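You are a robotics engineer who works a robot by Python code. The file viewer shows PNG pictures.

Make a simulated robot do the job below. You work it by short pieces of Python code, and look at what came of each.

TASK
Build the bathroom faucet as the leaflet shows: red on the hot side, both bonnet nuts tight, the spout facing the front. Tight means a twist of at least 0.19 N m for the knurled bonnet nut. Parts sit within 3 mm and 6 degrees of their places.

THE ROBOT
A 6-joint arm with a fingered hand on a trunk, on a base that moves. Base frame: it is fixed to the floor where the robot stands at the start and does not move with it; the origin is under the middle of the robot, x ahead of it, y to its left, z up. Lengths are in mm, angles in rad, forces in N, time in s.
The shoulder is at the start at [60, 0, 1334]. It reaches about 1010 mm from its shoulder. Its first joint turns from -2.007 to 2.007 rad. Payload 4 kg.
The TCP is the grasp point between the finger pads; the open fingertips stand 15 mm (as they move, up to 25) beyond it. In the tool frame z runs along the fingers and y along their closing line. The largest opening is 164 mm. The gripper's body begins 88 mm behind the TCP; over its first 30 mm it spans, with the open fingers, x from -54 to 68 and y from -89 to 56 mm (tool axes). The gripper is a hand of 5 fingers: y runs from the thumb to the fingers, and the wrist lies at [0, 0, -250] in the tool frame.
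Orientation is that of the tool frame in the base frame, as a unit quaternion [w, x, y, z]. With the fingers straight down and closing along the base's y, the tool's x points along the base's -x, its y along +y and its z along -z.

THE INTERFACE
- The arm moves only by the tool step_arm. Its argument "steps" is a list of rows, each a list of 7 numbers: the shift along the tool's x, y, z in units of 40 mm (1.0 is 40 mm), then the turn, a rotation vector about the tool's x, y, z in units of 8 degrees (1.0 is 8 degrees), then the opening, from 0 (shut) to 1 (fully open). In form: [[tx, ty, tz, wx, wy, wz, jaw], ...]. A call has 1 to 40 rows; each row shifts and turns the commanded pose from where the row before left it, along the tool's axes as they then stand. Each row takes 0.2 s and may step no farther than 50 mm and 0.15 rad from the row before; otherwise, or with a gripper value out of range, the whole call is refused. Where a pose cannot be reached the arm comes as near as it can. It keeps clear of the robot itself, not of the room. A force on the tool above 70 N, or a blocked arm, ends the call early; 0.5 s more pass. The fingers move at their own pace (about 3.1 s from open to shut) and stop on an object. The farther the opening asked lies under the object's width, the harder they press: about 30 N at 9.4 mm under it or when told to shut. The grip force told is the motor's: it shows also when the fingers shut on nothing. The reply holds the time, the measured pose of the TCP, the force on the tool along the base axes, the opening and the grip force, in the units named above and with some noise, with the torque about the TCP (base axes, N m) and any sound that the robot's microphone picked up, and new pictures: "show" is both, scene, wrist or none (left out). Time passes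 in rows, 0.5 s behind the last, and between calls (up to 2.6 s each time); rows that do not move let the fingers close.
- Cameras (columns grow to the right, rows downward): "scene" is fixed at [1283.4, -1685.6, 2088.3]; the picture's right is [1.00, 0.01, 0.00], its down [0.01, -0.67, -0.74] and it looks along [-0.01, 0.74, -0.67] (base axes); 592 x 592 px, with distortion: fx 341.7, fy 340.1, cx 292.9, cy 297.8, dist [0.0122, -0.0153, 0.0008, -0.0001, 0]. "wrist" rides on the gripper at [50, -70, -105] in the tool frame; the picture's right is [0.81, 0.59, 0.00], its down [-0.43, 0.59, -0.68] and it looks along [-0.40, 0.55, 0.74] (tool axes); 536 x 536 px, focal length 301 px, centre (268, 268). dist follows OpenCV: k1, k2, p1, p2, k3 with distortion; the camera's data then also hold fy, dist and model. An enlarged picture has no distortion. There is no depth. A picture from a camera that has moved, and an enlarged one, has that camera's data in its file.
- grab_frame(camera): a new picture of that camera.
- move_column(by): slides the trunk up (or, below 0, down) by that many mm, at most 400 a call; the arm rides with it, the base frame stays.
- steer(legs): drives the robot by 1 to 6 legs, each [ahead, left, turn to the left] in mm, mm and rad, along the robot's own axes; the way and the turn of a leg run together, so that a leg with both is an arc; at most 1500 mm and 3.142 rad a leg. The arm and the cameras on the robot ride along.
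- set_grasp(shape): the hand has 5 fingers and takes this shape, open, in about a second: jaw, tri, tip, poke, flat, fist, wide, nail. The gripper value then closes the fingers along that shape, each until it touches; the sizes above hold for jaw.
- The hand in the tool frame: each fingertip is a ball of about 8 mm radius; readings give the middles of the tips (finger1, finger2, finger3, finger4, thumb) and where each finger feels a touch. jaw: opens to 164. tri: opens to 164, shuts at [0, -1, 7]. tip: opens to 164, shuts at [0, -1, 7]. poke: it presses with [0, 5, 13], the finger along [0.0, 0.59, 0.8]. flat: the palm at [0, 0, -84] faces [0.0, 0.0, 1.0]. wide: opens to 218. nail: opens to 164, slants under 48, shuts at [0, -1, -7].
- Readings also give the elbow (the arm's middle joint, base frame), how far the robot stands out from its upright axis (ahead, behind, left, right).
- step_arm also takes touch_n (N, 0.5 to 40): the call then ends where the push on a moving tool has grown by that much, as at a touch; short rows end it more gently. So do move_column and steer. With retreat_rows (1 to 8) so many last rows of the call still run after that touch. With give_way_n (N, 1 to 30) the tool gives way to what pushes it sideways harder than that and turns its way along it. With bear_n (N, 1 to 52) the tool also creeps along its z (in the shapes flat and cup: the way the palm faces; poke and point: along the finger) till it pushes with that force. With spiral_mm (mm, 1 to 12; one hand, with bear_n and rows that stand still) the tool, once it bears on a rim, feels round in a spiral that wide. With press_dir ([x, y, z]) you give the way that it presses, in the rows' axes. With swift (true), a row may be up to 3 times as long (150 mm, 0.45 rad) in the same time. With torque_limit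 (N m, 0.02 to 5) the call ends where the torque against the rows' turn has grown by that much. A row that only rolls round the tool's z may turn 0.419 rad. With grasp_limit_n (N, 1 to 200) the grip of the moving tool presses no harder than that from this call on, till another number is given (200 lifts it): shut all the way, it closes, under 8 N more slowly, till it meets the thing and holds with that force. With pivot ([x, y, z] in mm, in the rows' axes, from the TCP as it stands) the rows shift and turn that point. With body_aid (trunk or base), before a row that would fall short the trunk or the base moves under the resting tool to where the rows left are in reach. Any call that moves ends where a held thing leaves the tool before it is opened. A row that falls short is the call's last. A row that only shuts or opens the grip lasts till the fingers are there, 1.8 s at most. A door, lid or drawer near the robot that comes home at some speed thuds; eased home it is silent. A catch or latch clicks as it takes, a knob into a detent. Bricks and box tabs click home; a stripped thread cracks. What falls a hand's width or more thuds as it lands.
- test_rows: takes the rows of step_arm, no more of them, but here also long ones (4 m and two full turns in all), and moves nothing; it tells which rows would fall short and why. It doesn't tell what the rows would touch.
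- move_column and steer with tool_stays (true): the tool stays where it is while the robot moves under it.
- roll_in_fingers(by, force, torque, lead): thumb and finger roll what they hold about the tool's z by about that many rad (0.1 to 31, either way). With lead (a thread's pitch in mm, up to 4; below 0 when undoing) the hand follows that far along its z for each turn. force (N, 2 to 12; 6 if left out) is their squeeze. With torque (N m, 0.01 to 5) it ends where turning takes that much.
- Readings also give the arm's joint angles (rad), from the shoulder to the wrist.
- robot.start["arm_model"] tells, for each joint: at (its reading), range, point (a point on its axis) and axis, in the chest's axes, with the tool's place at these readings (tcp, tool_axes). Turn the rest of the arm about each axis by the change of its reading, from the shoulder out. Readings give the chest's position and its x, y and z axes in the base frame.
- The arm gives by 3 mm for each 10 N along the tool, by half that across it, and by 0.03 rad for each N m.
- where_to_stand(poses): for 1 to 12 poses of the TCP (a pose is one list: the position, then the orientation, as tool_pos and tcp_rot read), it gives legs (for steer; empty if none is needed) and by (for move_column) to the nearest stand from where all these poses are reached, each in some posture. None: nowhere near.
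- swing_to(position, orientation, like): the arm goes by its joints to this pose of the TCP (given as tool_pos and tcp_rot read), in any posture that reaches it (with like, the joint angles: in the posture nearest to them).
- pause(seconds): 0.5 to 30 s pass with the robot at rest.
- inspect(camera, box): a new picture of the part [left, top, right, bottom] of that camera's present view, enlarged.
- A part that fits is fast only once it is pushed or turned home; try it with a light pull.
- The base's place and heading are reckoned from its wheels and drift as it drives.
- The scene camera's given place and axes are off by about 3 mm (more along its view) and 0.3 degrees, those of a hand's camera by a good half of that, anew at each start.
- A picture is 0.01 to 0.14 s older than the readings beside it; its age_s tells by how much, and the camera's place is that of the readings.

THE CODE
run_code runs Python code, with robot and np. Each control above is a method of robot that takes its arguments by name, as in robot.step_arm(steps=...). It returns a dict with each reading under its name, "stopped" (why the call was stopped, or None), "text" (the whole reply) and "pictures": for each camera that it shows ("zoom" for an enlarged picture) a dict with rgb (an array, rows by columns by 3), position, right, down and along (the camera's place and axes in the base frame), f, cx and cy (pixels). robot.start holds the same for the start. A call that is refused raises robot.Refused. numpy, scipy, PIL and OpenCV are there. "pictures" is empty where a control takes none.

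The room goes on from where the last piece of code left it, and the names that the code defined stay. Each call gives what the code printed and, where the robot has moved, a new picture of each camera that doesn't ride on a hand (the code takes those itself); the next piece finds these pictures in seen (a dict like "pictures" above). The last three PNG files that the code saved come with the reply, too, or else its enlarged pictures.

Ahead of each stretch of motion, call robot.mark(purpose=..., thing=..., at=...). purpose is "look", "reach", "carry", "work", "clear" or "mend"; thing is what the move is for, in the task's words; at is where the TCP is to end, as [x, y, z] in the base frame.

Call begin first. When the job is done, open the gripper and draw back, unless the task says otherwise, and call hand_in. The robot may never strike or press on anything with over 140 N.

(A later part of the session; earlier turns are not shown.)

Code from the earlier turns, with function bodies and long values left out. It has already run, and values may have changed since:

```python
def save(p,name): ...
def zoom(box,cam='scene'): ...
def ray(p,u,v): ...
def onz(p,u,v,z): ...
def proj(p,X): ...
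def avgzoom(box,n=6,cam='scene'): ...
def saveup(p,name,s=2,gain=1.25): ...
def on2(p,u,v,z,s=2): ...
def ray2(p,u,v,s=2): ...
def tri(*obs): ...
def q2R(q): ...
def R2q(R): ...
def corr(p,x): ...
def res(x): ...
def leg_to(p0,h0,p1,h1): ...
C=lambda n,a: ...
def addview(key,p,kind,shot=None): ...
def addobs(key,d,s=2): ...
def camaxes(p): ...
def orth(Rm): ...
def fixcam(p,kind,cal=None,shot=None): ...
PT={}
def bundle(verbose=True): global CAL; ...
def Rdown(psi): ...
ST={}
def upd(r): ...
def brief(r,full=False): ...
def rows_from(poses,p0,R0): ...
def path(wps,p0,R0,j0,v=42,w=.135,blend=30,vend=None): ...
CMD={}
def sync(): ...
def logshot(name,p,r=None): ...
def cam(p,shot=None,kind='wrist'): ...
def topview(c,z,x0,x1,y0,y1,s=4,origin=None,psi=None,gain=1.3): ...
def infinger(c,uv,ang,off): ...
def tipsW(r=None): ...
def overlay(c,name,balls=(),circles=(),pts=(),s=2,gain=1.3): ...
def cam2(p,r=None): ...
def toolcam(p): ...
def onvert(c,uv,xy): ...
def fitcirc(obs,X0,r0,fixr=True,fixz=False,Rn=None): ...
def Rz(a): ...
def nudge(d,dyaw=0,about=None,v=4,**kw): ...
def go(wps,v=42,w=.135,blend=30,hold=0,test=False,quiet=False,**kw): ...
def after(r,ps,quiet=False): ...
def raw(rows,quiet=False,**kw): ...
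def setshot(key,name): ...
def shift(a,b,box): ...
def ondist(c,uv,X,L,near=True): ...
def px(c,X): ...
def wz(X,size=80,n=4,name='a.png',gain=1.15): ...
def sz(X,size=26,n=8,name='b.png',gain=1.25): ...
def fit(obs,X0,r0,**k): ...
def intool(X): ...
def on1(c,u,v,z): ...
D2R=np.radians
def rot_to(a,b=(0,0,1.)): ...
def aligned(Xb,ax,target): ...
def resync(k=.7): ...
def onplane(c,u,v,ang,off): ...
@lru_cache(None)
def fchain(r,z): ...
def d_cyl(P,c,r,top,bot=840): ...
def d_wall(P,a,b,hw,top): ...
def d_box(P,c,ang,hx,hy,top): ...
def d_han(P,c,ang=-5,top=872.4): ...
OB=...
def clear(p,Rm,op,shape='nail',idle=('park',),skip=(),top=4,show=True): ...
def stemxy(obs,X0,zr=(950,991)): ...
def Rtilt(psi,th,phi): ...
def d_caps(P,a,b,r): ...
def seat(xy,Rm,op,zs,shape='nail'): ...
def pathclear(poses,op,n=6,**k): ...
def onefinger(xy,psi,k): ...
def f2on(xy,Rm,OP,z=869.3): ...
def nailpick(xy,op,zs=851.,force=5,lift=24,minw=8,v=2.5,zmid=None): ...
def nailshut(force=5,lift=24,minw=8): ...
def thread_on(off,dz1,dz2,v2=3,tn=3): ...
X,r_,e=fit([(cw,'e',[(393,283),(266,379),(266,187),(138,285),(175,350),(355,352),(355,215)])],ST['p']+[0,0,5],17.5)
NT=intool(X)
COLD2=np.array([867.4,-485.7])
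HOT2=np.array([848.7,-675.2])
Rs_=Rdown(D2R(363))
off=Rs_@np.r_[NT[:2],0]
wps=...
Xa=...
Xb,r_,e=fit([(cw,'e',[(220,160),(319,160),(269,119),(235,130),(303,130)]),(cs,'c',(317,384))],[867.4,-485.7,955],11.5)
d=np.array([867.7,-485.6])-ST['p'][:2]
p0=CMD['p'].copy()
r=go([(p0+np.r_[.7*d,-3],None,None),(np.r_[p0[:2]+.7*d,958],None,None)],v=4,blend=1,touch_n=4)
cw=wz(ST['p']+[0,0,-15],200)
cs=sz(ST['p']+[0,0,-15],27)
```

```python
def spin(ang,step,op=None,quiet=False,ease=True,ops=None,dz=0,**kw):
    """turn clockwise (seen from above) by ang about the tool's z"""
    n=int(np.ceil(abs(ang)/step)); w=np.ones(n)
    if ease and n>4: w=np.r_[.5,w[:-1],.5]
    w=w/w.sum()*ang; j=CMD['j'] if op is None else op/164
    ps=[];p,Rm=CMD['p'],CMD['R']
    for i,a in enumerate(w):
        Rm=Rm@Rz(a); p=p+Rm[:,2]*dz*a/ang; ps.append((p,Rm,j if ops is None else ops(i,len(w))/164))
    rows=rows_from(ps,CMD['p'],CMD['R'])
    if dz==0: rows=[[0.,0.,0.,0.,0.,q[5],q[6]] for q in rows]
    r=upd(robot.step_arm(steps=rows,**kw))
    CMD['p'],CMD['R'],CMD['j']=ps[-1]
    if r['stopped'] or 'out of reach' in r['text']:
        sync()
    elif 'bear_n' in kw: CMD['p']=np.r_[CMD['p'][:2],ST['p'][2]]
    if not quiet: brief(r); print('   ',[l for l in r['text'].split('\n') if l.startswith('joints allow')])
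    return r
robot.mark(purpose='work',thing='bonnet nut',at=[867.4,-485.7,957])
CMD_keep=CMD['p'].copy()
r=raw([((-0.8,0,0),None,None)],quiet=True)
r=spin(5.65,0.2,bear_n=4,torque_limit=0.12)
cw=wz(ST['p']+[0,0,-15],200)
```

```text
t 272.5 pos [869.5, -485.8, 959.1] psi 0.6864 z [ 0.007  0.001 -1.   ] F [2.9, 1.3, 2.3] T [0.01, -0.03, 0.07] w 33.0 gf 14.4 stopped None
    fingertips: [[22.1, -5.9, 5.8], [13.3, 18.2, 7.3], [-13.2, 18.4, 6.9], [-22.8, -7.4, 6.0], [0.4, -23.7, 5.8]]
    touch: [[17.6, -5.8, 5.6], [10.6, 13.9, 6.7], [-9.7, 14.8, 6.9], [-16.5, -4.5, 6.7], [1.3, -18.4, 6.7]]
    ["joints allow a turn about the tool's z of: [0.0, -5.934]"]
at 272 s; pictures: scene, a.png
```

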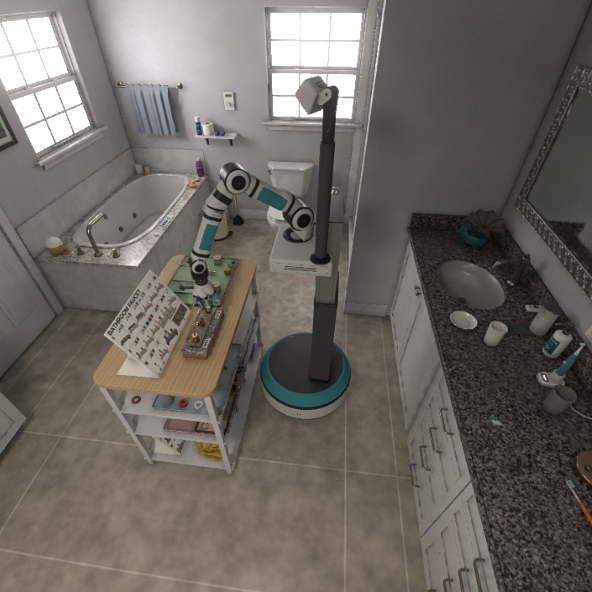

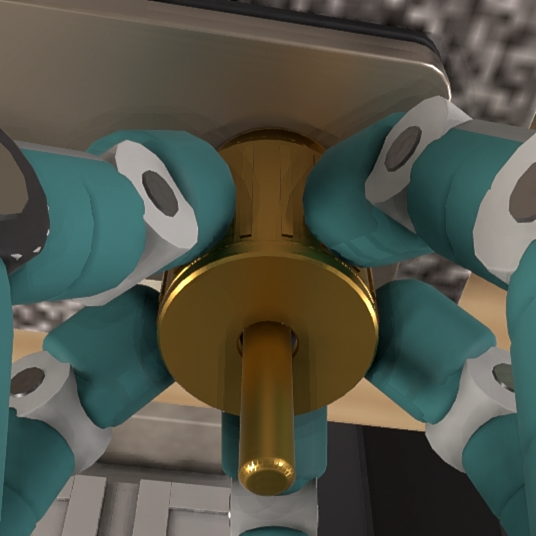

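```python
def rewind(ang=5.7,d=(0,0,0),force=14,op=45):
    n=int(np.ceil(ang/.415)); ps=[]; p,Rm=CMD['p'],CMD['R']
    ps.append((p,Rm,op/164))
    if np.any(d): p=p+np.array(d,float); ps.append((p,Rm,op/164))
    for i in range(n): Rm=Rm@Rz(-ang/n); ps.append((p,Rm,op/164))
    ps+=[(p,Rm,op/164),(p,Rm,0.),(p,Rm,0.)]
    rows=[[0. if abs(v)<1e-9 else v for v in q] for q in rows_from(ps,CMD['p'],CMD['R'])]
    r=upd(robot.step_arm(steps=rows,grasp_limit_n=force)); after(r,ps); return r
print(CMD['p'])
r=rewind(5.7,d=(1.3,0,0))
r=spin(5.65,0.2,bear_n=4,torque_limit=0.12)
cw=wz(ST['p']+[0,0,-15],200)
```

```text
[ 866.856 -485.151  959.1  ]
t 279.4 pos [869.7, -484.9, 956.7] psi 0.1076 z [ 0.01  -0.001 -1.   ] F [-2.6, 1.3, 0.1] T [-0.01, 0.04, -0.01] w 31.5 gf 9.5 stopped None
    mean force: [-0.42, -0.03, 0.14]
    fingertips: [[22.2, -7.0, 5.9], [13.1, 17.9, 6.2], [-12.7, 20.5, 6.0], [-22.9, -8.4, 6.3], [-0.3, -23.3, 6.9]]
    touch: [[15.8, -4.2, 6.3], [10.5, 13.8, 5.5], [-11.3, 14.7, 5.8], [-18.2, -4.5, 6.4], [-0.1, -18.5, 7.1]]
    err [ 1.5  0.3 -2.4] rot deg [-0.05 -0.57  0.3 ]
t 285.8 pos [866.5, -485.8, 955.9] psi 0.7392 z [ 0.011 -0.    -1.   ] F [-1.9, 3.1, 5.6] T [-0.01, -0.01, 0.05] w 31.0 gf 13.8 stopped None
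    fingertips: [[21.4, -7.0, 6.1], [13.1, 17.9, 6.2], [-14.0, 19.4, 6.4], [-22.9, -8.4, 6.3], [-0.5, -22.2, 6.4]]
    touch: [[15.2, -5.1, 6.0], [10.1, 13.6, 6.2], [-12.0, 13.2, 5.7], [-18.5, -4.7, 5.7], [-0.3, -18.5, 7.0]]
    ["joints allow a turn about the tool's z of: [0.175, -5.76]"]
at 286 s; pictures: scene, a.png
```

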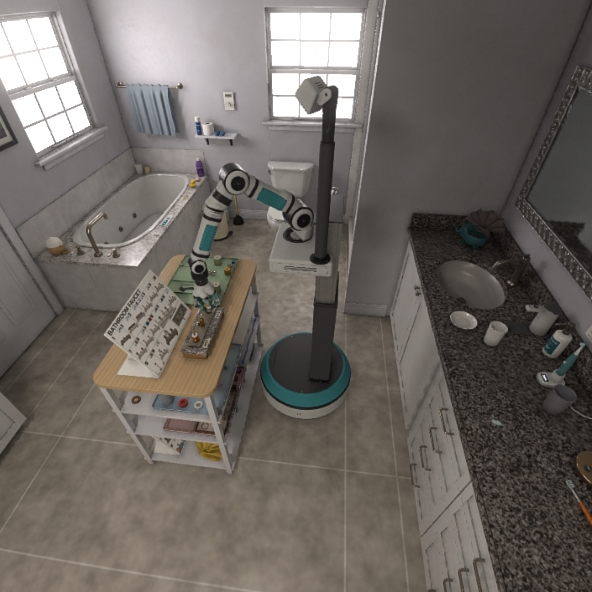

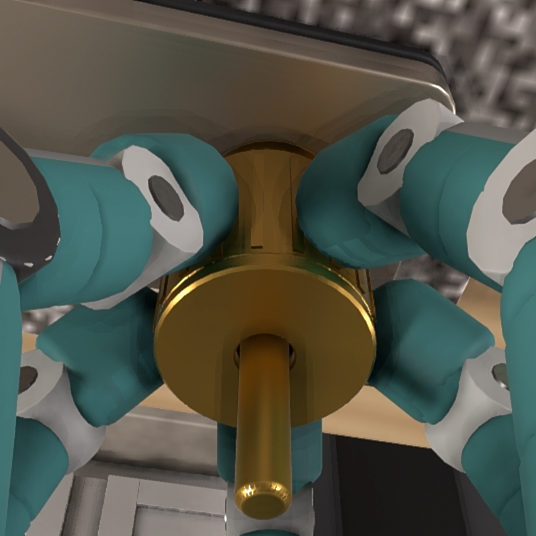

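```python
def stroke(d=(0,0,1.2),tl=0.12,step=.2):
    r=rewind(5.65,d=d)
    r=spin(5.65,step,bear_n=3,torque_limit=tl)
    return r
r=stroke()
cw=wz(ST['p']+[0,0,-15],200)
```

```text
t 291.9 pos [867.9, -485.2, 954.1] psi 0.1076 z [ 0.011 -0.002 -1.   ] F [0.8, -0.2, 0.1] T [0.01, -0.02, 0.02] w 34.2 gf 9.5 stopped None
    mean force: [-0.01, 0.09, 0.34]
    fingertips: [[22.4, -6.9, 6.4], [13.1, 17.9, 6.2], [-12.7, 17.8, 6.4], [-22.9, -7.2, 5.0], [0.1, -25.6, 6.2]]
    touch: [[17.4, -6.1, 5.7], [9.6, 12.3, 5.6], [-10.5, 13.6, 6.2], [-17.0, -5.4, 5.6], [-0.2, -18.6, 5.8]]
    err [-0.3 -0.  -3. ] rot deg [-0.13 -0.66  0.3 ]
t 298.3 pos [869.0, -486.1, 952.1] psi 0.7348 z [ 0.01  -0.002 -1.   ] F [0.4, 2.4, 3.3] T [0.05, 0.06, 0.04] w 34.1 gf 14.6 stopped None
    fingertips: [[22.4, -6.9, 6.4], [13.1, 17.9, 6.2], [-12.7, 17.8, 6.4], [-22.9, -7.2, 5.0], [0.0, -24.3, 6.0]]
    touch: [[17.4, -5.5, 5.7], [10.2, 13.8, 5.7], [-10.6, 14.1, 5.7], [-17.9, -5.5, 6.7], [-0.5, -18.8, 6.4]]
    ["joints allow a turn about the tool's z of: [0.175, -5.76]"]
at 298 s; pictures: scene, a.png
```

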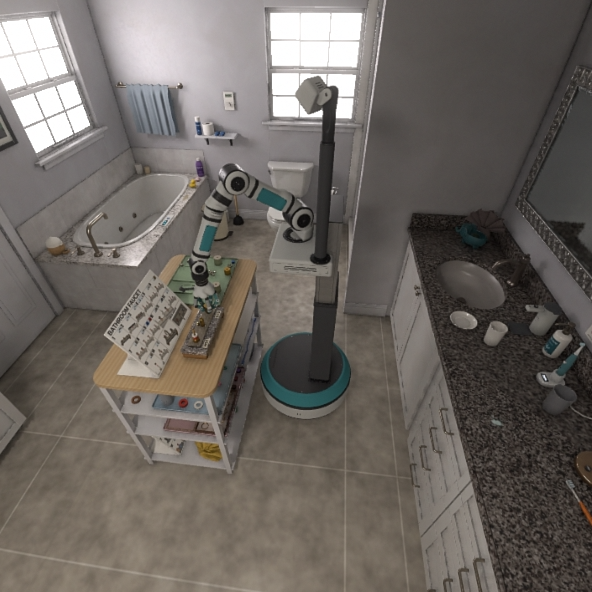

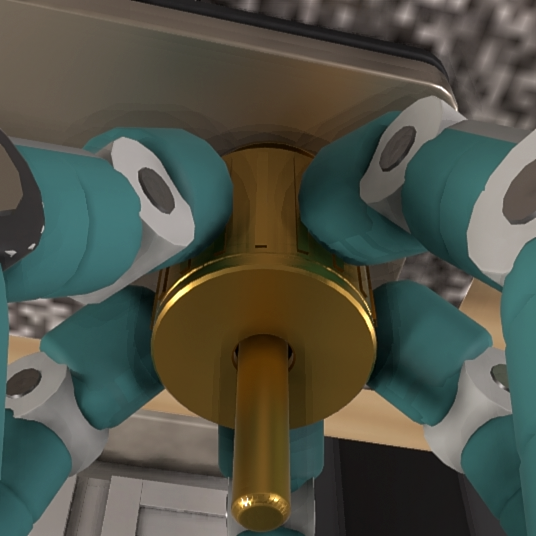

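```python
print(fit([(cw,'e',[(375,345),(264,429),(264,268),(154,345)])],ST['p']+[0,0,8],17.5))
r=stroke(d=(0,0,2.5))
cw=wz(ST['p']+[0,0,-5],220)
```

```text
(array([ 869.314, -486.495,  960.407]), 17.5, 0.98)
t 304.3 pos [869.2, -486.4, 953.5] psi 0.1075 z [ 0.007  0.002 -1.   ] F [-1.2, -1.2, 0.4] T [0.01, 0.02, -0.05] w 32.7 gf 14.1 stopped None
    mean force: [-0.15, -0.35, 0.24]
    fingertips: [[22.4, -6.9, 6.4], [13.3, 18.4, 5.7], [-13.6, 18.5, 6.0], [-22.3, -6.4, 6.8], [0.0, -24.3, 6.0]]
    touch: [[15.7, -5.5, 5.6], [9.9, 14.2, 5.4], [-9.7, 14.4, 5.8], [-16.7, -4.9, 6.5], [0.3, -17.7, 6.6]]
    err [ 1.  -1.2 -1.1] rot deg [ 0.1 -0.4  0.3]
t 307.0 pos [869.0, -485.3, 953.1] psi 4.6684 z [ 0.01  -0.004 -1.   ] F [0.5, -1.1, 1.7] T [-0.05, 0.0, 0.05] w 33.6 gf 13.8 stopped stopped in row 11: the torque grew by the amount asked; the commanded pose is now the measured one
    fingertips: [[22.4, -6.9, 6.4], [13.0, 19.6, 6.1], [-13.6, 18.5, 6.0], [-21.9, -8.1, 5.7], [0.3, -22.7, 5.6]]
    touch: [[16.8, -5.1, 6.0], [9.9, 13.9, 5.9], [-9.7, 14.1, 5.5], [-17.0, -5.8, 5.4], [0.0, -17.3, 5.9]]
    stopped in row 11: the torque grew by the amount asked; the commanded pose is now the measured one
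    ["joints allow a turn about the tool's z of: [4.014, -1.92]"]
at 307 s; pictures: scene, a.png
```

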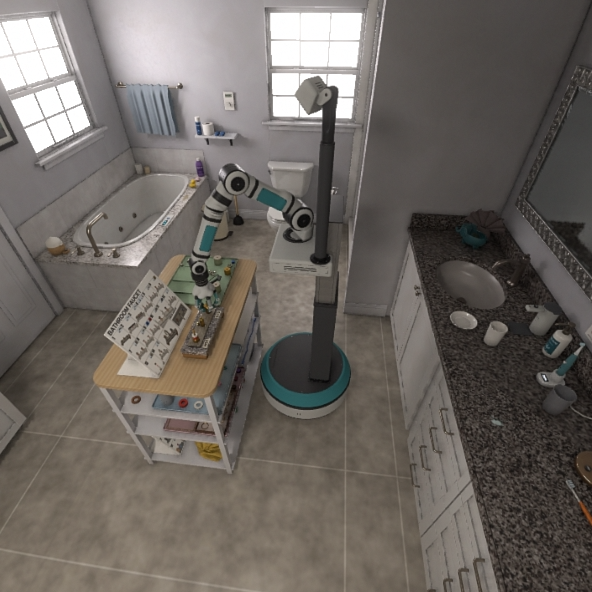

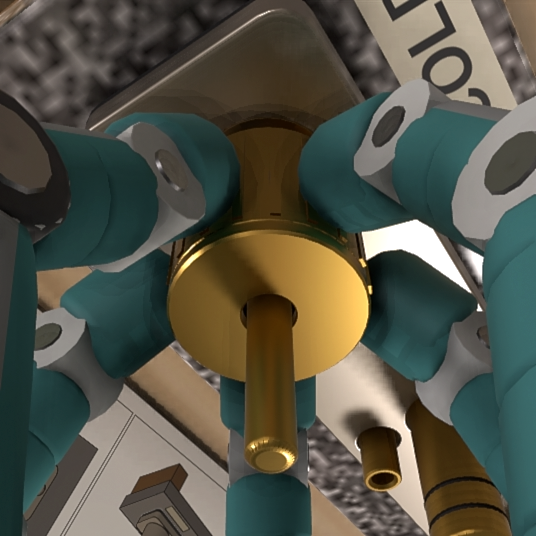

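```python
def tighten(target=0.27,stepang=0.16,maxn=10,force=24):
    for i in range(maxn):
        T0=ST['r']['wrist_torque'][2]
        r=spin(stepang,0.04,ease=False,quiet=True,torque_limit=max(0.08,round(target+0.08-T0,2)),grasp_limit_n=force)
        print(i,'psi %.3f'%(np.arctan2(ST['R'][1,1],ST['R'][0,1])%(2*np.pi)),'T',r['wrist_torque'],'F',r['wrist_force'],'gf',r['finger_force'],r['stopped'],[l for l in r['text'].split('\n') if 'sound' in l or 'heard' in l or 'crack' in l])
        if r['stopped'] or r['wrist_torque'][2]>=target: break
    return r
r=tighten(maxn=3)
cw=wz(ST['p']+[0,0,-5],220)
```

```text
0 psi 4.514 T [-0.06, 0.0, 0.3] F [-3.9, -0.5, -0.4] gf 23.7 None []
at 308 s; pictures: scene, a.png
```

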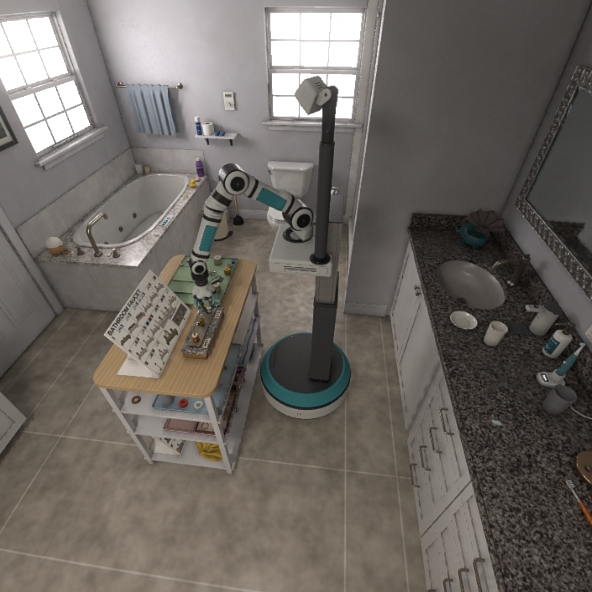

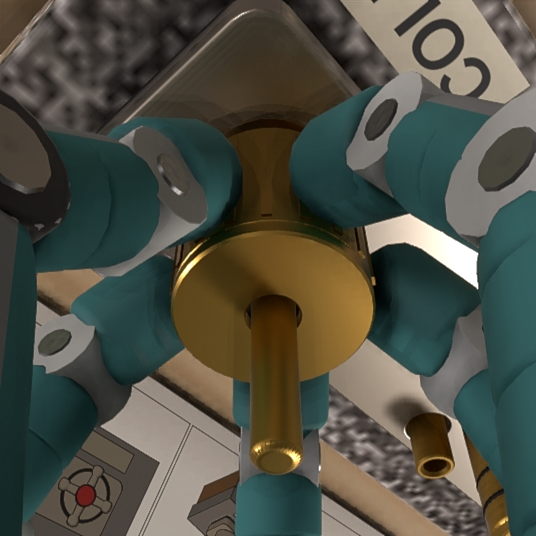

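```python
r=raw([(None,None,None)],quiet=True); print('T',r['wrist_torque'],r['wrist_force'])
robot.mark(purpose='clear',thing='bonnet nut',at=[868,-486,1015])
r=raw([(None,None,52),(None,None,52)],quiet=True); print('T',r['wrist_torque'])
N2=PT['nut2']+np.array([1.5,-1,0.5])
for psi in range(240,330,8): print(psi,clear([N2[0],N2[1],887],Rdown(D2R(psi)),52,'jaw',skip=('nut2',)))
Rn=Rdown(D2R(300)); p0=CMD['p'].copy()
robot.mark(purpose='reach',thing='bonnet nut',at=[893,-98,887])
r=go([(np.r_[p0[:2],1030.],None,52),(np.array([890,-130,990.]),Rdown(D2R(297)),52),(np.array([N2[0]-1,N2[1],912.]),Rn,52)],v=42,blend=20,grasp_limit_n=14)
cw=wz(N2,170)
cs=sz(N2,27)
cs1=sz(np.array([867,-486,950]),27,name='c.png')
```

```text
T [-0.04, 0.05, 0.31] [-3.3, 0.5, 0.1]
T [0.02, 0.0, -0.04]
240 [(8.5, 'rim+x', 'f1-d'), (18.5, 'floor', 'th-d'), (29.1, 'ring', 'th-d'), (29.8, 'han2', 'f3-m')]
248 [(8.5, 'rim+x', 'f1-d'), (18.5, 'floor', 'th-d'), (25.9, 'ring', 'th-d'), (31.6, 'han2', 'f3-m')]
256 [(8.5, 'rim+x', 'f1-d'), (18.5, 'floor', 'th-d'), (23.5, 'ring', 'th-d'), (32.8, 'han2', 'f4-d')]
264 [(8.3, 'rim+x', 'f1-d'), (18.5, 'floor', 'th-d'), (22.1, 'ring', 'th-d'), (28.7, 'han2', 'f4-m')]
272 [(8.3, 'rim+x', 'f1-d'), (18.5, 'floor', 'th-d'), (21.7, 'ring', 'th-d'), (25.8, 'han2', 'f4-m')]
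280 [(8.3, 'rim+x', 'f2-d'), (18.5, 'floor', 'th-d'), (22.4, 'ring', 'th-d'), (24.5, 'han2', 'f4-m')]
288 [(8.3, 'rim+x', 'f2-d'), (18.5, 'floor', 'th-d'), (24.1, 'ring', 'th-d'), (25.0, 'han2', 'f4-m')]
296 [(8.3, 'rim+x', 'f2-d'), (18.5, 'floor', 'th-d'), (26.7, 'ring', 'th-d'), (27.1, 'han2', 'f4-m')]
304 [(8.4, 'rim+x', 'f2-d'), (18.5, 'floor', 'th-d'), (29.7, 'han2', 'f4-m'), (30.0, 'ring', 'th-d')]
312 [(8.5, 'rim+x', 'f2-d'), (18.5, 'floor', 'th-d'), (29.1, 'ring', 'f1-d'), (29.8, 'han2', 'f4-m')]
320 [(8.5, 'rim+x', 'f2-d'), (18.5, 'floor', 'th-d'), (25.9, 'ring', 'f1-d'), (31.6, 'han2', 'f4-m')]
328 [(8.5, 'rim+x', 'f2-d'), (18.5, 'floor', 'th-d'), (23.5, 'ring', 'f1-d'), (32.8, 'han2', 'th-d')]
t 314.1 pos [892.8, -98.6, 910.9] psi 5.2324 z [-0.003 -0.003 -1.   ] F [0.2, -0.6, -0.4] T [0.01, -0.02, 0.02] w 51.7 gf 0.0 stopped None
    fingertips: [[32.7, -10.2, 7.2], [20.4, 27.0, 5.6], [-20.2, 27.4, 6.4], [-32.9, -11.1, 7.7], [0.5, -33.9, 7.4]]
    err [ 0.6 -0.8 -1.1] rot deg [-0.17  0.19 -0.2 ]
at 314 s; pictures: scene, a.png, b.png, c.png
```

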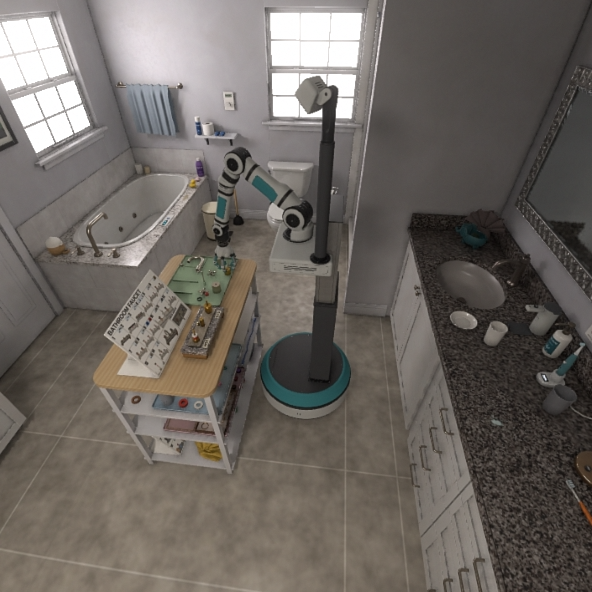

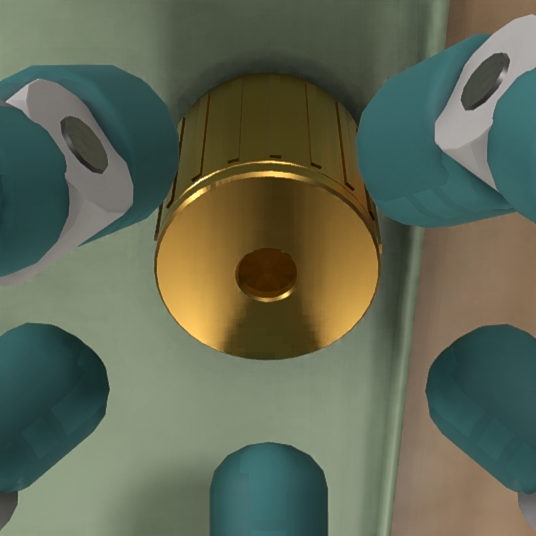

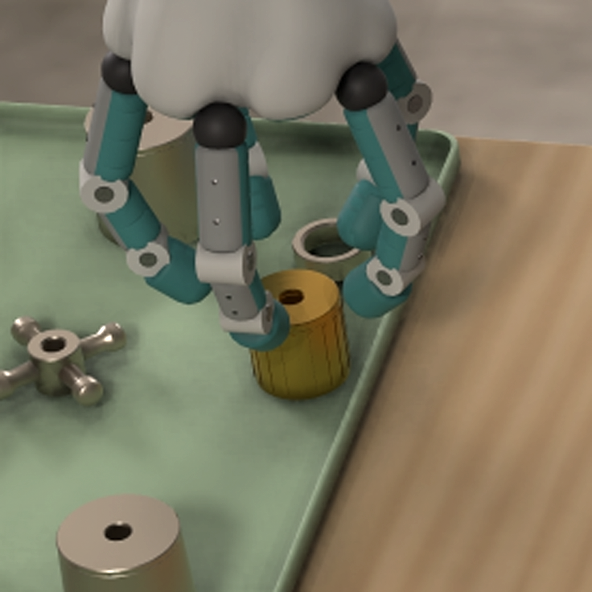

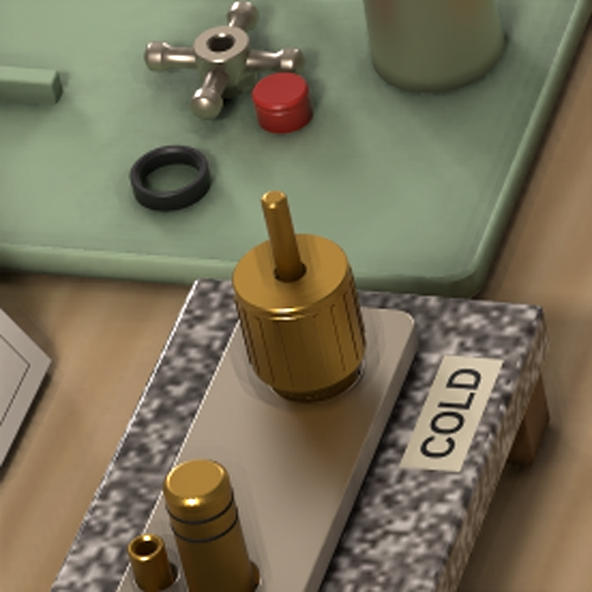

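```python
X,r_,e=fit([(cw,'e',[(379,268),(268,359),(268,177),(157,265),(188,330),(347,332),(342,200)]),(cs,'c',(291,297))],N2,17.5,fixr=False); print(X,r_,e,intool(X)); N2=X
e=ST['p']-CMD['p']; t=np.array([X[0]-.5*e[0],X[1]-.5*e[1]])
r=go([(np.r_[t,903],None,52),(np.r_[t,X[2]-3.5],None,52)],v=8,blend=3,touch_n=4)
if not r['stopped']:
    r=raw([(None,None,0)]*2,grasp_limit_n=14)
    if r['grip_width']>28:
        del OB['nut2']
        robot.mark(purpose='carry',thing='bonnet nut',at=[848.7,-675.2,960])
        p0=CMD['p'].copy(); Rs_=Rdown(D2R(384))
        wps=[(p0+[0,0,70],Rdown(D2R(301)),None),(np.array([885,-380,1050.]),Rdown(D2R(342)),None),(np.r_[HOT2+[0,10],1048.],Rdown(D2R(382)),None),(np.r_[HOT2,1030.],Rs_,None)]
        go(wps,test=True)
        r=go(wps,v=42,blend=30)
        print(r['text'].split('joints allow')[1][:60])
        cw=wz(ST['p']+[0,0,-25],200)
        cs=sz(ST['p']+[0,0,-35],27)
```

```text
[893.023 -98.8   891.229] 17.32 1.4 [ 0.18   0.267 19.67 ]
t 315.6 pos [893.6, -99.4, 886.9] psi 5.2324 z [ 0.001 -0.004 -1.   ] F [0.3, 0.0, 0.0] T [0.0, -0.02, -0.02] w 51.7 gf 0.1 stopped None
    fingertips: [[32.7, -10.2, 7.2], [20.4, 27.0, 5.6], [-20.2, 27.4, 6.4], [-32.9, -11.1, 7.7], [0.5, -33.9, 7.4]]
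    err [ 0.9 -1.  -0.8] rot deg [-0.22 -0.06 -0.2 ]
t 317.0 pos [893.4, -99.4, 886.7] psi 5.2324 z [-0.001 -0.002 -1.   ] F [-0.3, -0.7, -0.6] T [0.02, -0.01, 0.0] w 33.3 gf 11.9 stopped None
    mean force: [0.21, -0.06, 0.07]
    fingertips: [[21.9, -6.1, 6.5], [14.6, 18.4, 6.1], [-13.7, 19.5, 6.1], [-23.0, -8.7, 6.2], [-0.2, -23.4, 5.8]]
    touch: [[17.1, -5.9, 6.1], [9.5, 14.4, 5.6], [-10.6, 13.5, 5.6], [-17.9, -6.8, 5.9], [-1.6, -18.0, 6.1]]
    err [ 0.7 -1.  -1. ] rot deg [-0.14  0.08 -0.2 ]
18 rows every row is in reach
fingertips at the last pose, as now bent (base frame): [[833.0, -659.0, 1024.0], [859.0, -656.0, 1024.0], [871.0, -681.0, 1024.0], [850.0, -701.0, 1024.0], [827.0, -686.0, 1024.0]]
t 321.5 pos [848.7, -676.7, 1027.6] psi 0.4159 z [ 0.001 -0.003 -1.   ] F [-0.7, 0.8, -1.9] T [-0.01, 0.01, 0.02] w 31.9 gf 14.1 stopped None
    fingertips: [[21.9, -6.1, 6.5], [12.7, 18.9, 6.3], [-13.7, 19.5, 6.1], [-22.2, -7.8, 5.4], [-0.2, -23.4, 5.8]]
    touch: [[16.8, -6.2, 5.2], [9.4, 13.8, 5.9], [-10.8, 13.8, 5.1], [-18.6, -6.7, 6.0], [-0.8, -17.6, 5.4]]
    err [ 0.  -1.5 -2.4] rot deg [-0.16 -0.03 -0.17]
 a turn about the tool's z of: [5.76, -0.175]
trunk travel l
at 322 s; pictures: scene, a.png, b.png
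```

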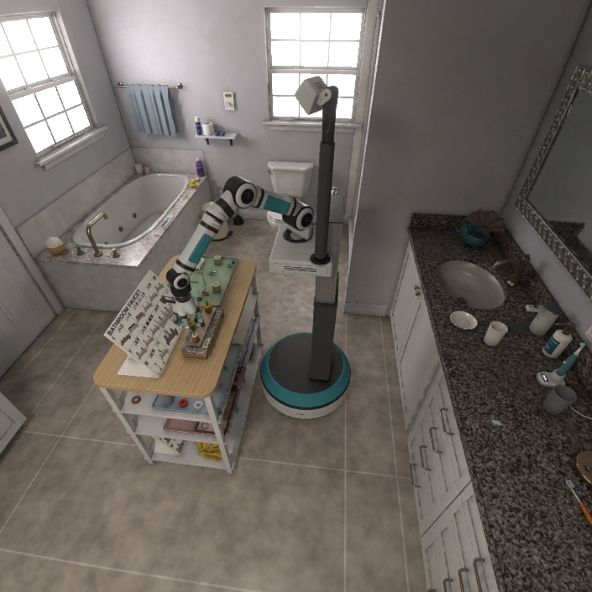

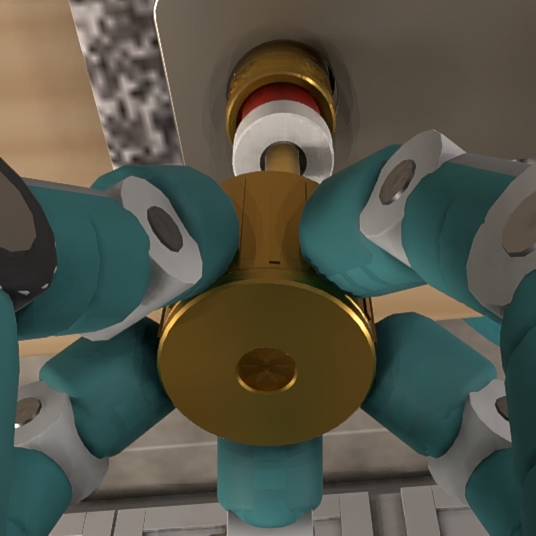

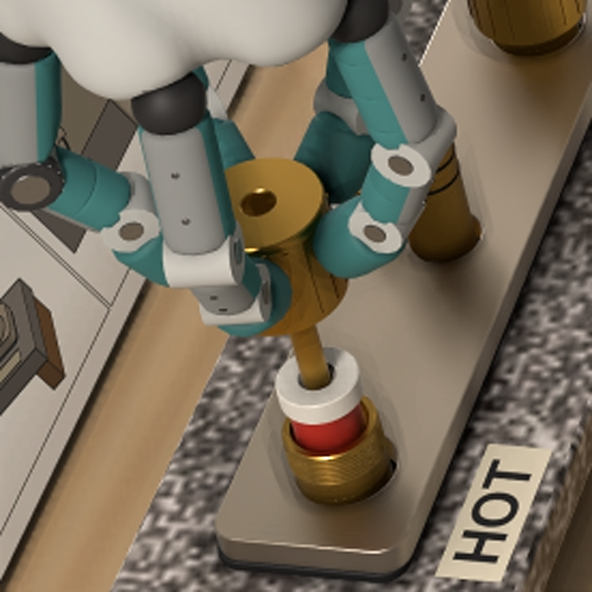

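```python
Xa,r_,e=fit([(cw,'e',[(375,360),(267,444),(267,283),(159,360),(190,418),(343,420),(345,308)]),(cs,'c',(259,201))],ST['p']+[0,0,5],17.5); print('nut',Xa,e,intool(Xa))
Xa1,r_,e=fit([(cw,'e',[(375,360),(267,444),(267,283),(159,360),(190,418),(343,420),(345,308)])],ST['p']+[0,0,5],17.5); print('nut w',Xa1,e,intool(Xa1))
Xb,r_,e=fit([(cw,'e',[(233,158),(333,158),(283,113),(248,127),(318,127)]),(cs,'c',(316,377))],[848.7,-675.2,955],11.5); print('washer',Xb,e)
print(stemxy([(cw,(283,158)),(cs,(305,340)),(cs,(315,380))],[848.7,-675.2]))
```

```text
nut [ 848.35  -676.765 1032.665] 2.44 [ 0.068 -0.349 -5.065]
nut w [ 849.501 -676.887 1031.435] 1.09 [-0.505  0.655 -3.834]
washer [ 849.773 -673.832  957.775] 3.36
(array([ 846.865, -673.089]), array([ 0.  , -0.18,  0.18]))
at 322 s; pictures: none, as the robot has not moved
```

```python
print('scene nut',onz(cs,259,201,1032.4),'washer',onz(cs,316,377,955),'stem',onz(cs,305,340,975))
def lateral(c,uv,X):
    """horizontal offset of a vertical line seen at uv, from point X, across the view"""
    o,d=ray(c,*uv); n=np.cross(d,[0,0,1.]); n/=np.linalg.norm(n); return n[:2],float((o-X)@n)
def reloff(pairs,X):
    A=[];b=[]
    for c,uvpart,uvtgt in pairs:
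        n1,a1=lateral(c,uvpart,X); n2,a2=lateral(c,uvtgt,X); A.append(n1); b.append(a2*np.sign(n1@n2)-a1)
    return np.linalg.lstsq(np.array(A),np.array(b),rcond=None)[0],np.round(A,2),np.round(b,2)
print(reloff([(cw,(267,370),(283,158)),(cs,(259,201),(315,378))],ST['p']))
```

```text
scene nut [ 847.152 -677.47  1032.4  ] washer [ 847.321 -673.341  955.   ] stem [ 848.893 -677.214  975.   ]
(array([0.176, 3.259]), array([[-0.22, -0.97],
       [ 0.91,  0.41]]), array([-3.22,  1.49]))
at 322 s; pictures: none, as the robot has not moved
```

```python
want=ST['p'][:2]+[0.2,2.8]
p0=CMD['p'].copy()
r=go([(p0+[0.2,2.8,-8],None,None),(np.r_[p0[:2]+[0.2,2.8],998],None,None)],v=10,blend=3)
d=want-ST['p'][:2]; print(d)
p0=CMD['p'].copy()
r=go([(p0+np.r_[.7*d,-3],None,None),(np.r_[p0[:2]+.7*d,957],None,None)],v=4,blend=1,touch_n=4)
cw=wz(ST['p']+[0,0,-15],200)
cs=sz(ST['p']+[0,0,-15],27)
```

```text
t 323.2 pos [847.6, -674.7, 996.0] psi 0.4159 z [-0.004  0.001 -1.   ] F [0.5, 0.8, -2.0] T [0.01, -0.02, -0.02] w 32.0 gf 14.3 stopped None
    fingertips: [[21.9, -6.1, 6.5], [14.0, 19.0, 5.7], [-12.4, 18.7, 6.2], [-22.2, -7.8, 5.4], [0.0, -21.8, 6.5]]
    touch: [[16.1, -4.9, 6.0], [10.2, 14.8, 5.9], [-11.0, 15.3, 6.3], [-16.9, -5.7, 5.4], [-1.4, -17.9, 5.8]]
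    err [-1.3 -2.3 -2. ] rot deg [ 0.03  0.25 -0.17]
[1.3 0.8]
t 326.1 pos [850.0, -675.4, 962.2] psi 0.4175 z [-0.005 -0.004 -1.   ] F [0.0, -3.8, -1.6] T [-0.02, -0.03, -0.01] w 32.5 gf 14.1 stopped stopped in row 12: the force on the tool changed by as much as was asked; the commanded pose now lies on the row's line, as far along as the tool got
    fingertips: [[20.6, -6.8, 6.1], [12.9, 18.8, 6.4], [-12.4, 18.7, 6.2], [-23.1, -7.6, 5.5], [0.1, -23.2, 5.4]]
    touch: [[15.7, -4.9, 6.1], [10.2, 13.9, 6.1], [-11.6, 15.2, 5.7], [-18.3, -6.0, 5.3], [-1.2, -18.3, 6.6]]
    stopped in row 12: the force on the tool changed by as much as was asked; the commanded pose now lies on the row's line, as far along as the tool got
    err [ 0.2 -3.6  0. ] rot deg [-0.23  0.28 -0.08]
at 326 s; pictures: scene, a.png, b.png
```

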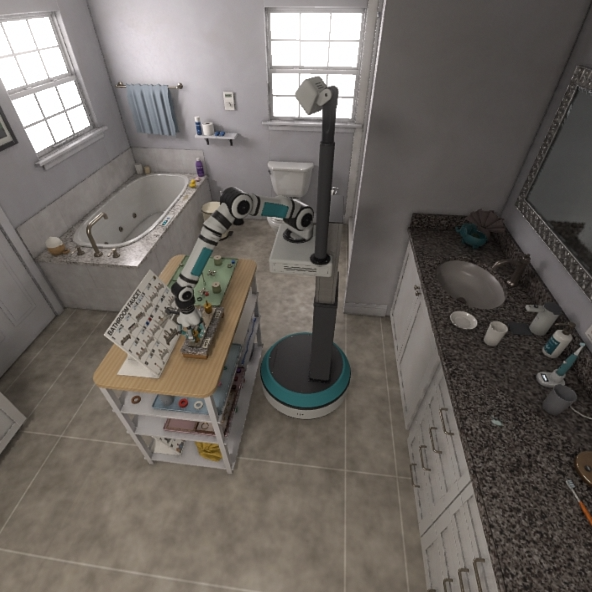

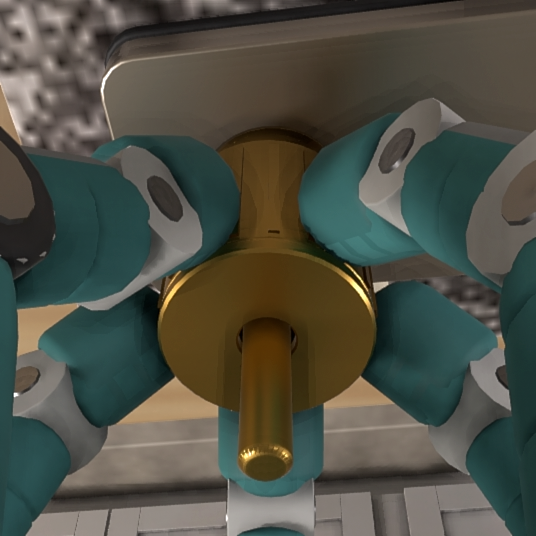

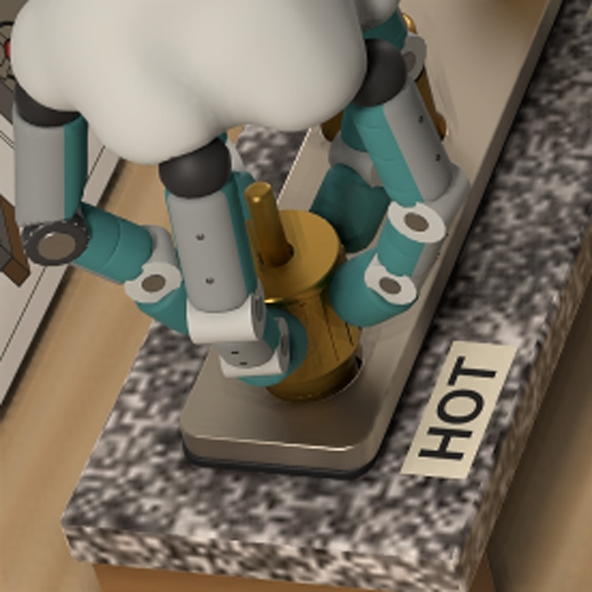

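```python
robot.mark(purpose='work',thing='bonnet nut',at=[849.5,-675.4,955])
r=raw([((0,-2.2,-0.5),None,None)])
def gauge():
    global cw
    cw=wz(ST['p']+[0,0,-5],220)
r=spin(5.62,0.22,bear_n=4,torque_limit=0.12)
gauge()
```

```text
t 326.4 pos [850.0, -675.6, 962.1] psi 0.4175 z [-0.005 -0.004 -1.   ] F [0.4, -1.1, -1.7] T [-0.03, 0.01, 0.0] w 32.5 gf 13.9 stopped None
    fingertips: [[22.3, -6.6, 4.6], [12.9, 18.8, 6.4], [-12.4, 18.7, 6.2], [-23.1, -7.6, 5.5], [0.1, -23.2, 5.4]]
    touch: [[17.0, -4.9, 6.3], [10.6, 16.1, 5.4], [-10.8, 15.2, 5.3], [-17.3, -5.5, 6.3], [-0.2, -18.5, 5.8]]
    err [ 0.2 -1.6  0.4] rot deg [-0.23  0.28 -0.08]
t 332.3 pos [849.4, -675.3, 959.9] psi 1.0799 z [-0.    -0.002 -1.   ] F [1.1, -0.7, 3.8] T [-0.03, 0.02, 0.08] w 33.0 gf 13.4 stopped None
    fingertips: [[22.3, -6.6, 4.6], [12.9, 18.8, 6.4], [-12.4, 18.7, 6.2], [-22.7, -5.8, 5.9], [0.1, -23.2, 5.4]]
    touch: [[17.1, -5.0, 6.5], [9.9, 15.7, 6.3], [-11.8, 16.1, 6.2], [-18.3, -5.7, 5.9], [-0.4, -18.6, 6.1]]
    ["joints allow a turn about the tool's z of: [0.175, -5.76]"]
at 332 s; pictures: scene, a.png
```

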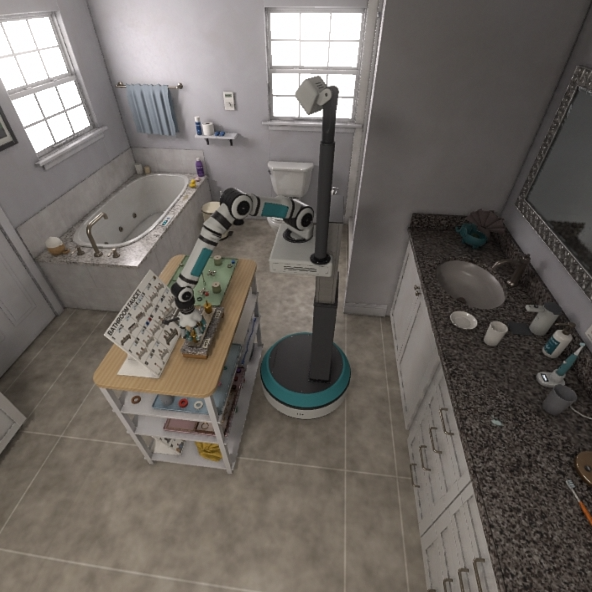

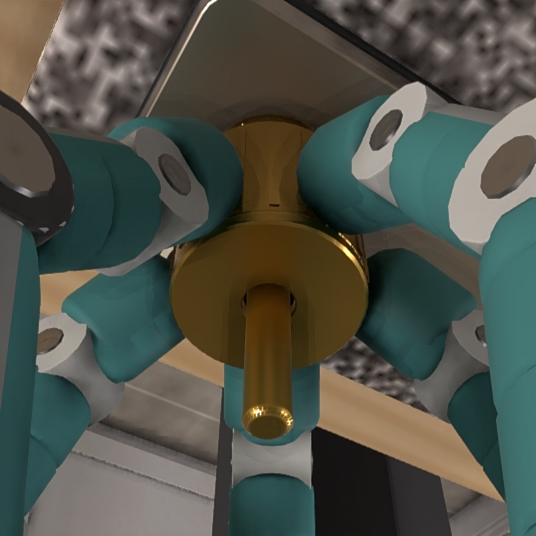

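```python
for k in range(3):
    r=stroke(d=(0,0,1.5),step=.22)
    gauge()
    if r['stopped']: break
```

```text
t 338.2 pos [849.2, -675.6, 959.4] psi 0.4436 z [ 0.001  0.002 -1.   ] F [-1.6, -0.7, 0.5] T [0.01, 0.03, -0.01] w 30.4 gf 10.8 stopped None
    mean force: [-0.6, -0.47, 0.03]
    fingertips: [[22.3, -6.6, 4.6], [14.2, 19.7, 7.4], [-14.6, 18.6, 5.7], [-22.2, -7.0, 6.0], [0.6, -22.3, 6.7]]
    touch: [[16.8, -4.7, 6.4], [10.8, 15.3, 7.0], [-10.0, 14.9, 5.6], [-17.4, -5.9, 6.6], [1.2, -17.2, 6.7]]
    err [-0.6 -1.6 -2. ] rot deg [ 0.1  -0.06 -0.3 ]
t 344.1 pos [849.3, -675.6, 958.4] psi 1.0799 z [-0.003 -0.003 -1.   ] F [1.4, -2.6, 2.7] T [0.0, -0.02, 0.01] w 30.0 gf 14.3 stopped None
    fingertips: [[21.6, -8.1, 5.6], [14.2, 19.7, 7.4], [-13.3, 18.6, 5.9], [-20.9, -6.6, 5.4], [0.6, -22.3, 6.7]]
    touch: [[16.6, -5.3, 6.2], [12.3, 15.1, 6.9], [-9.9, 15.2, 5.4], [-17.2, -5.4, 6.2], [0.4, -17.4, 7.0]]
    ["joints allow a turn about the tool's z of: [0.175, -5.76]"]
t 349.9 pos [848.5, -674.1, 957.2] psi 0.4464 z [ 0.002  0.003 -1.   ] F [-1.7, -0.7, 0.3] T [-0.02, 0.02, 0.02] w 31.5 gf 13.8 stopped None
    mean force: [-0.53, -0.2, 0.07]
    fingertips: [[20.7, -7.6, 6.3], [14.1, 19.2, 6.0], [-14.1, 19.0, 5.7], [-21.9, -7.4, 6.4], [0.7, -22.3, 6.4]]
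    touch: [[16.5, -4.9, 5.7], [10.1, 14.7, 6.6], [-10.7, 15.1, 6.0], [-16.2, -4.6, 6.3], [0.1, -17.3, 6.2]]
    err [-1.3 -0.1 -2.7] rot deg [ 0.19 -0.12 -0.14]
t 355.8 pos [849.0, -675.2, 955.8] psi 1.0736 z [-0.001  0.002 -1.   ] F [0.3, -2.6, 3.8] T [0.02, -0.06, 0.0] w 31.6 gf 14.6 stopped None
    fingertips: [[20.7, -7.6, 6.3], [14.1, 19.2, 6.0], [-14.2, 20.3, 6.1], [-21.9, -7.4, 6.4], [0.7, -22.3, 6.4]]
    touch: [[15.9, -4.8, 6.4], [9.7, 14.7, 6.5], [-11.0, 15.7, 5.7], [-17.1, -5.3, 7.0], [0.2, -17.3, 6.1]]
    ["joints allow a turn about the tool's z of: [0.175, -5.76]"]
t 361.8 pos [848.7, -675.2, 955.8] psi 0.4419 z [ 0.  0. -1.] F [0.3, -0.6, -0.4] T [-0.01, 0.02, 0.0] w 31.7 gf 13.7 stopped None
    mean force: [-0.03, -0.38, 0.26]
    fingertips: [[21.3, -7.1, 6.4], [14.1, 19.2, 6.0], [-14.1, 19.4, 6.1], [-21.9, -7.4, 6.4], [0.0, -23.6, 6.2]]
    touch: [[17.5, -5.6, 6.1], [10.9, 13.5, 6.3], [-10.8, 14.1, 5.9], [-16.9, -5.9, 6.3], [0.6, -18.0, 6.3]]
    err [-1.1 -1.2 -1.5] rot deg [ 0.   0.  -0.4]
t 364.3 pos [849.1, -674.4, 954.8] psi 4.9167 z [-0.     0.002 -1.   ] F [2.9, 0.9, 1.6] T [0.0, 0.0, 0.01] w 31.9 gf 14.5 stopped stopped in row 11: the torque grew by the amount asked; the commanded pose is now the measured one
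    fingertips: [[21.6, -6.1, 6.2], [13.4, 19.1, 5.8], [-14.4, 18.4, 5.6], [-22.5, -8.5, 6.9], [0.0, -23.6, 6.2]]
    touch: [[16.8, -4.9, 6.7], [10.4, 14.5, 6.6], [-11.1, 14.6, 5.5], [-17.0, -7.0, 6.1], [-0.9, -18.2, 6.2]]
    stopped in row 11: the torque grew by the amount asked; the commanded pose is now the measured one
    ["joints allow a turn about the tool's z of: [4.014, -1.92]"]
at 364 s; pictures: scene, a.png
```

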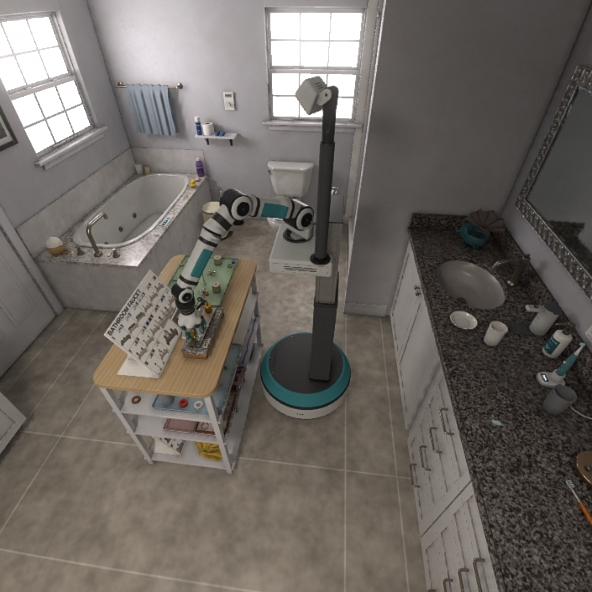

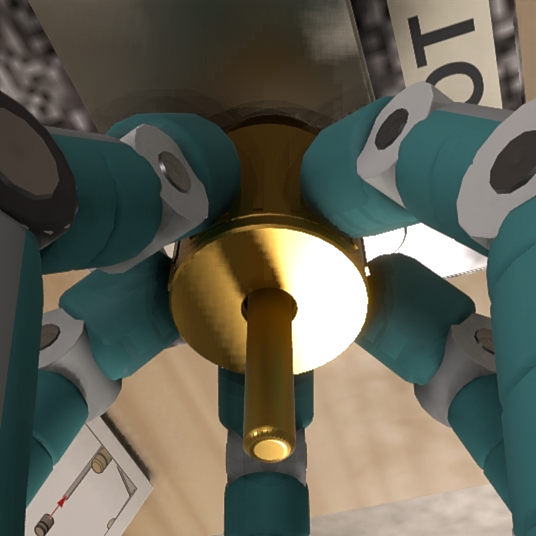

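```python
r=tighten(maxn=4,stepang=0.15)
r=raw([(None,None,None)],quiet=True); print('T',r['wrist_torque'],r['wrist_force'])
gauge()
cs=sz(PT['slv1'],30)
```

```text
0 psi 4.770 T [0.01, 0.0, 0.25] F [0.6, -0.3, 0.2] gf 23.6 None []
1 psi 4.710 T [-0.01, 0.0, 0.3] F [1.3, 0.0, -0.8] gf 23.7 stopped in row 3: the torque grew by the amount asked; the commanded pose is now the measured one []
T [-0.03, -0.02, 0.35] [1.6, 0.1, -0.1]
at 367 s; pictures: scene, a.png, b.png
```

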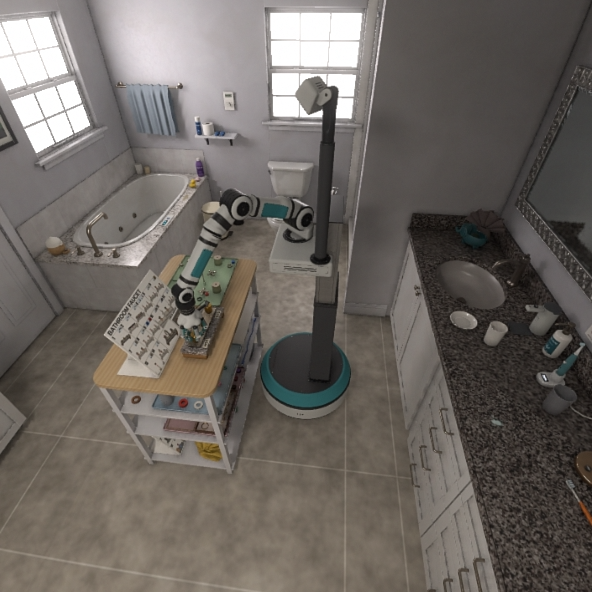

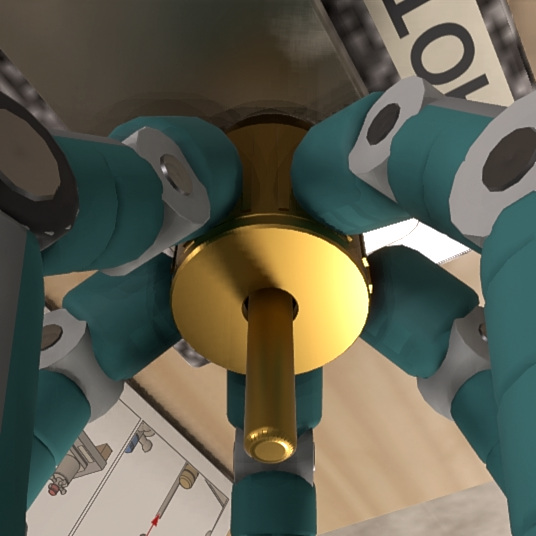

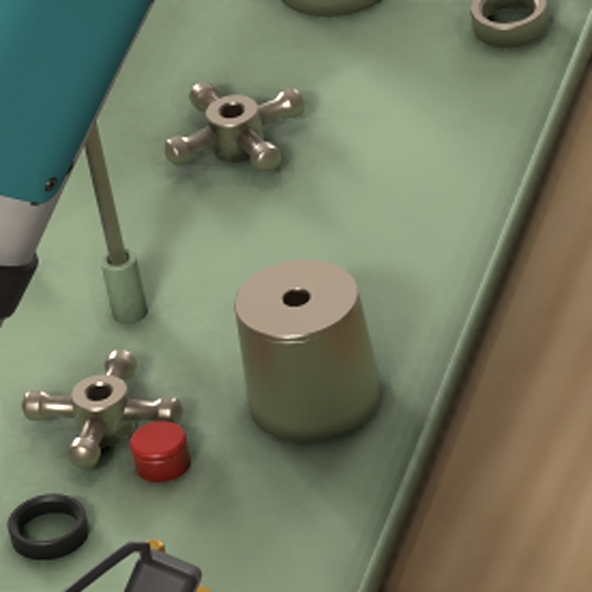

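```python
robot.mark(purpose='clear',thing='bonnet nut',at=[849,-675,1025])
r=raw([(None,None,54),(None,None,54)],quiet=True); print('T',r['wrist_torque'])
S1=np.array([857,-255,902.9])
for psi in range(228,300,8): print(psi,clear([S1[0],S1[1],897],Rdown(D2R(psi)),62,'jaw',skip=('slv1',)))
Rn=Rdown(D2R(256)); p0=CMD['p'].copy()
robot.mark(purpose='reach',thing='sleeve',at=[857,-255,897])
r=go([(np.r_[p0[:2],1035.],None,58),(np.array([860,-290,1030.]),Rdown(D2R(258)),62),(np.array([S1[0]-.5,S1[1],924.]),Rn,62)],v=42,blend=22,grasp_limit_n=14)
cw=wz(S1,190)
cs=sz(S1,27)
cs1=sz(np.array([858,-580,950]),50,name='c.png')
```

```text
T [-0.03, 0.0, 0.02]
228 [(14.3, 'han1', 'f3-d'), (19.4, 'rim+x', 'f1-d'), (23.9, 'capR', 'f3-d'), (28.5, 'floor', 'th-d')]
236 [(13.6, 'han1', 'f3-d'), (19.1, 'rim+x', 'f1-d'), (21.4, 'capR', 'f3-d'), (26.0, 'rod', 'f4-p')]
244 [(14.3, 'han1', 'f3-d'), (18.9, 'rim+x', 'f1-d'), (19.8, 'capR', 'f3-d'), (20.0, 'rod', 'f4-p')]
252 [(16.4, 'han1', 'f3-d'), (16.5, 'rod', 'f4-p'), (19.0, 'rim+x', 'f1-d'), (19.2, 'capR', 'f3-d')]
260 [(16.7, 'rod', 'f4-p'), (19.2, 'rim+x', 'f1-d'), (19.4, 'han1', 'f3-d'), (19.6, 'capR', 'f3-d')]
268 [(19.7, 'rim+x', 'f1-d'), (20.3, 'rod', 'f4-p'), (20.9, 'capR', 'f3-d'), (23.2, 'han1', 'f3-d')]
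276 [(20.6, 'rim+x', 'f1-d'), (23.1, 'capR', 'f3-d'), (23.1, 'han1', 'f4-d'), (26.5, 'rod', 'f4-p')]
284 [(19.3, 'han1', 'f4-d'), (21.0, 'rim+x', 'f2-d'), (26.2, 'capR', 'f3-d'), (28.5, 'floor', 'th-d')]
292 [(16.3, 'han1', 'f4-d'), (20.0, 'rim+x', 'f2-d'), (27.2, 'capR', 'f4-d'), (28.5, 'floor', 'th-d')]
t 372.3 pos [862.8, -254.4, 924.8] psi 4.4577 z [-0.004 -0.001 -1.   ] F [-0.4, -0.1, 0.1] T [0.05, -0.01, 0.0] w 61.7 gf 0.0 stopped None
    fingertips: [[37.3, -11.8, 7.6], [22.1, 32.5, 7.0], [-23.0, 30.7, 6.1], [-36.9, -12.2, 6.8], [-0.3, -38.4, 6.3]]
    err [6.3 0.6 0.8] rot deg [-0.09  0.24 -0.59]
at 372 s; pictures: scene, a.png, b.png, c.png
```

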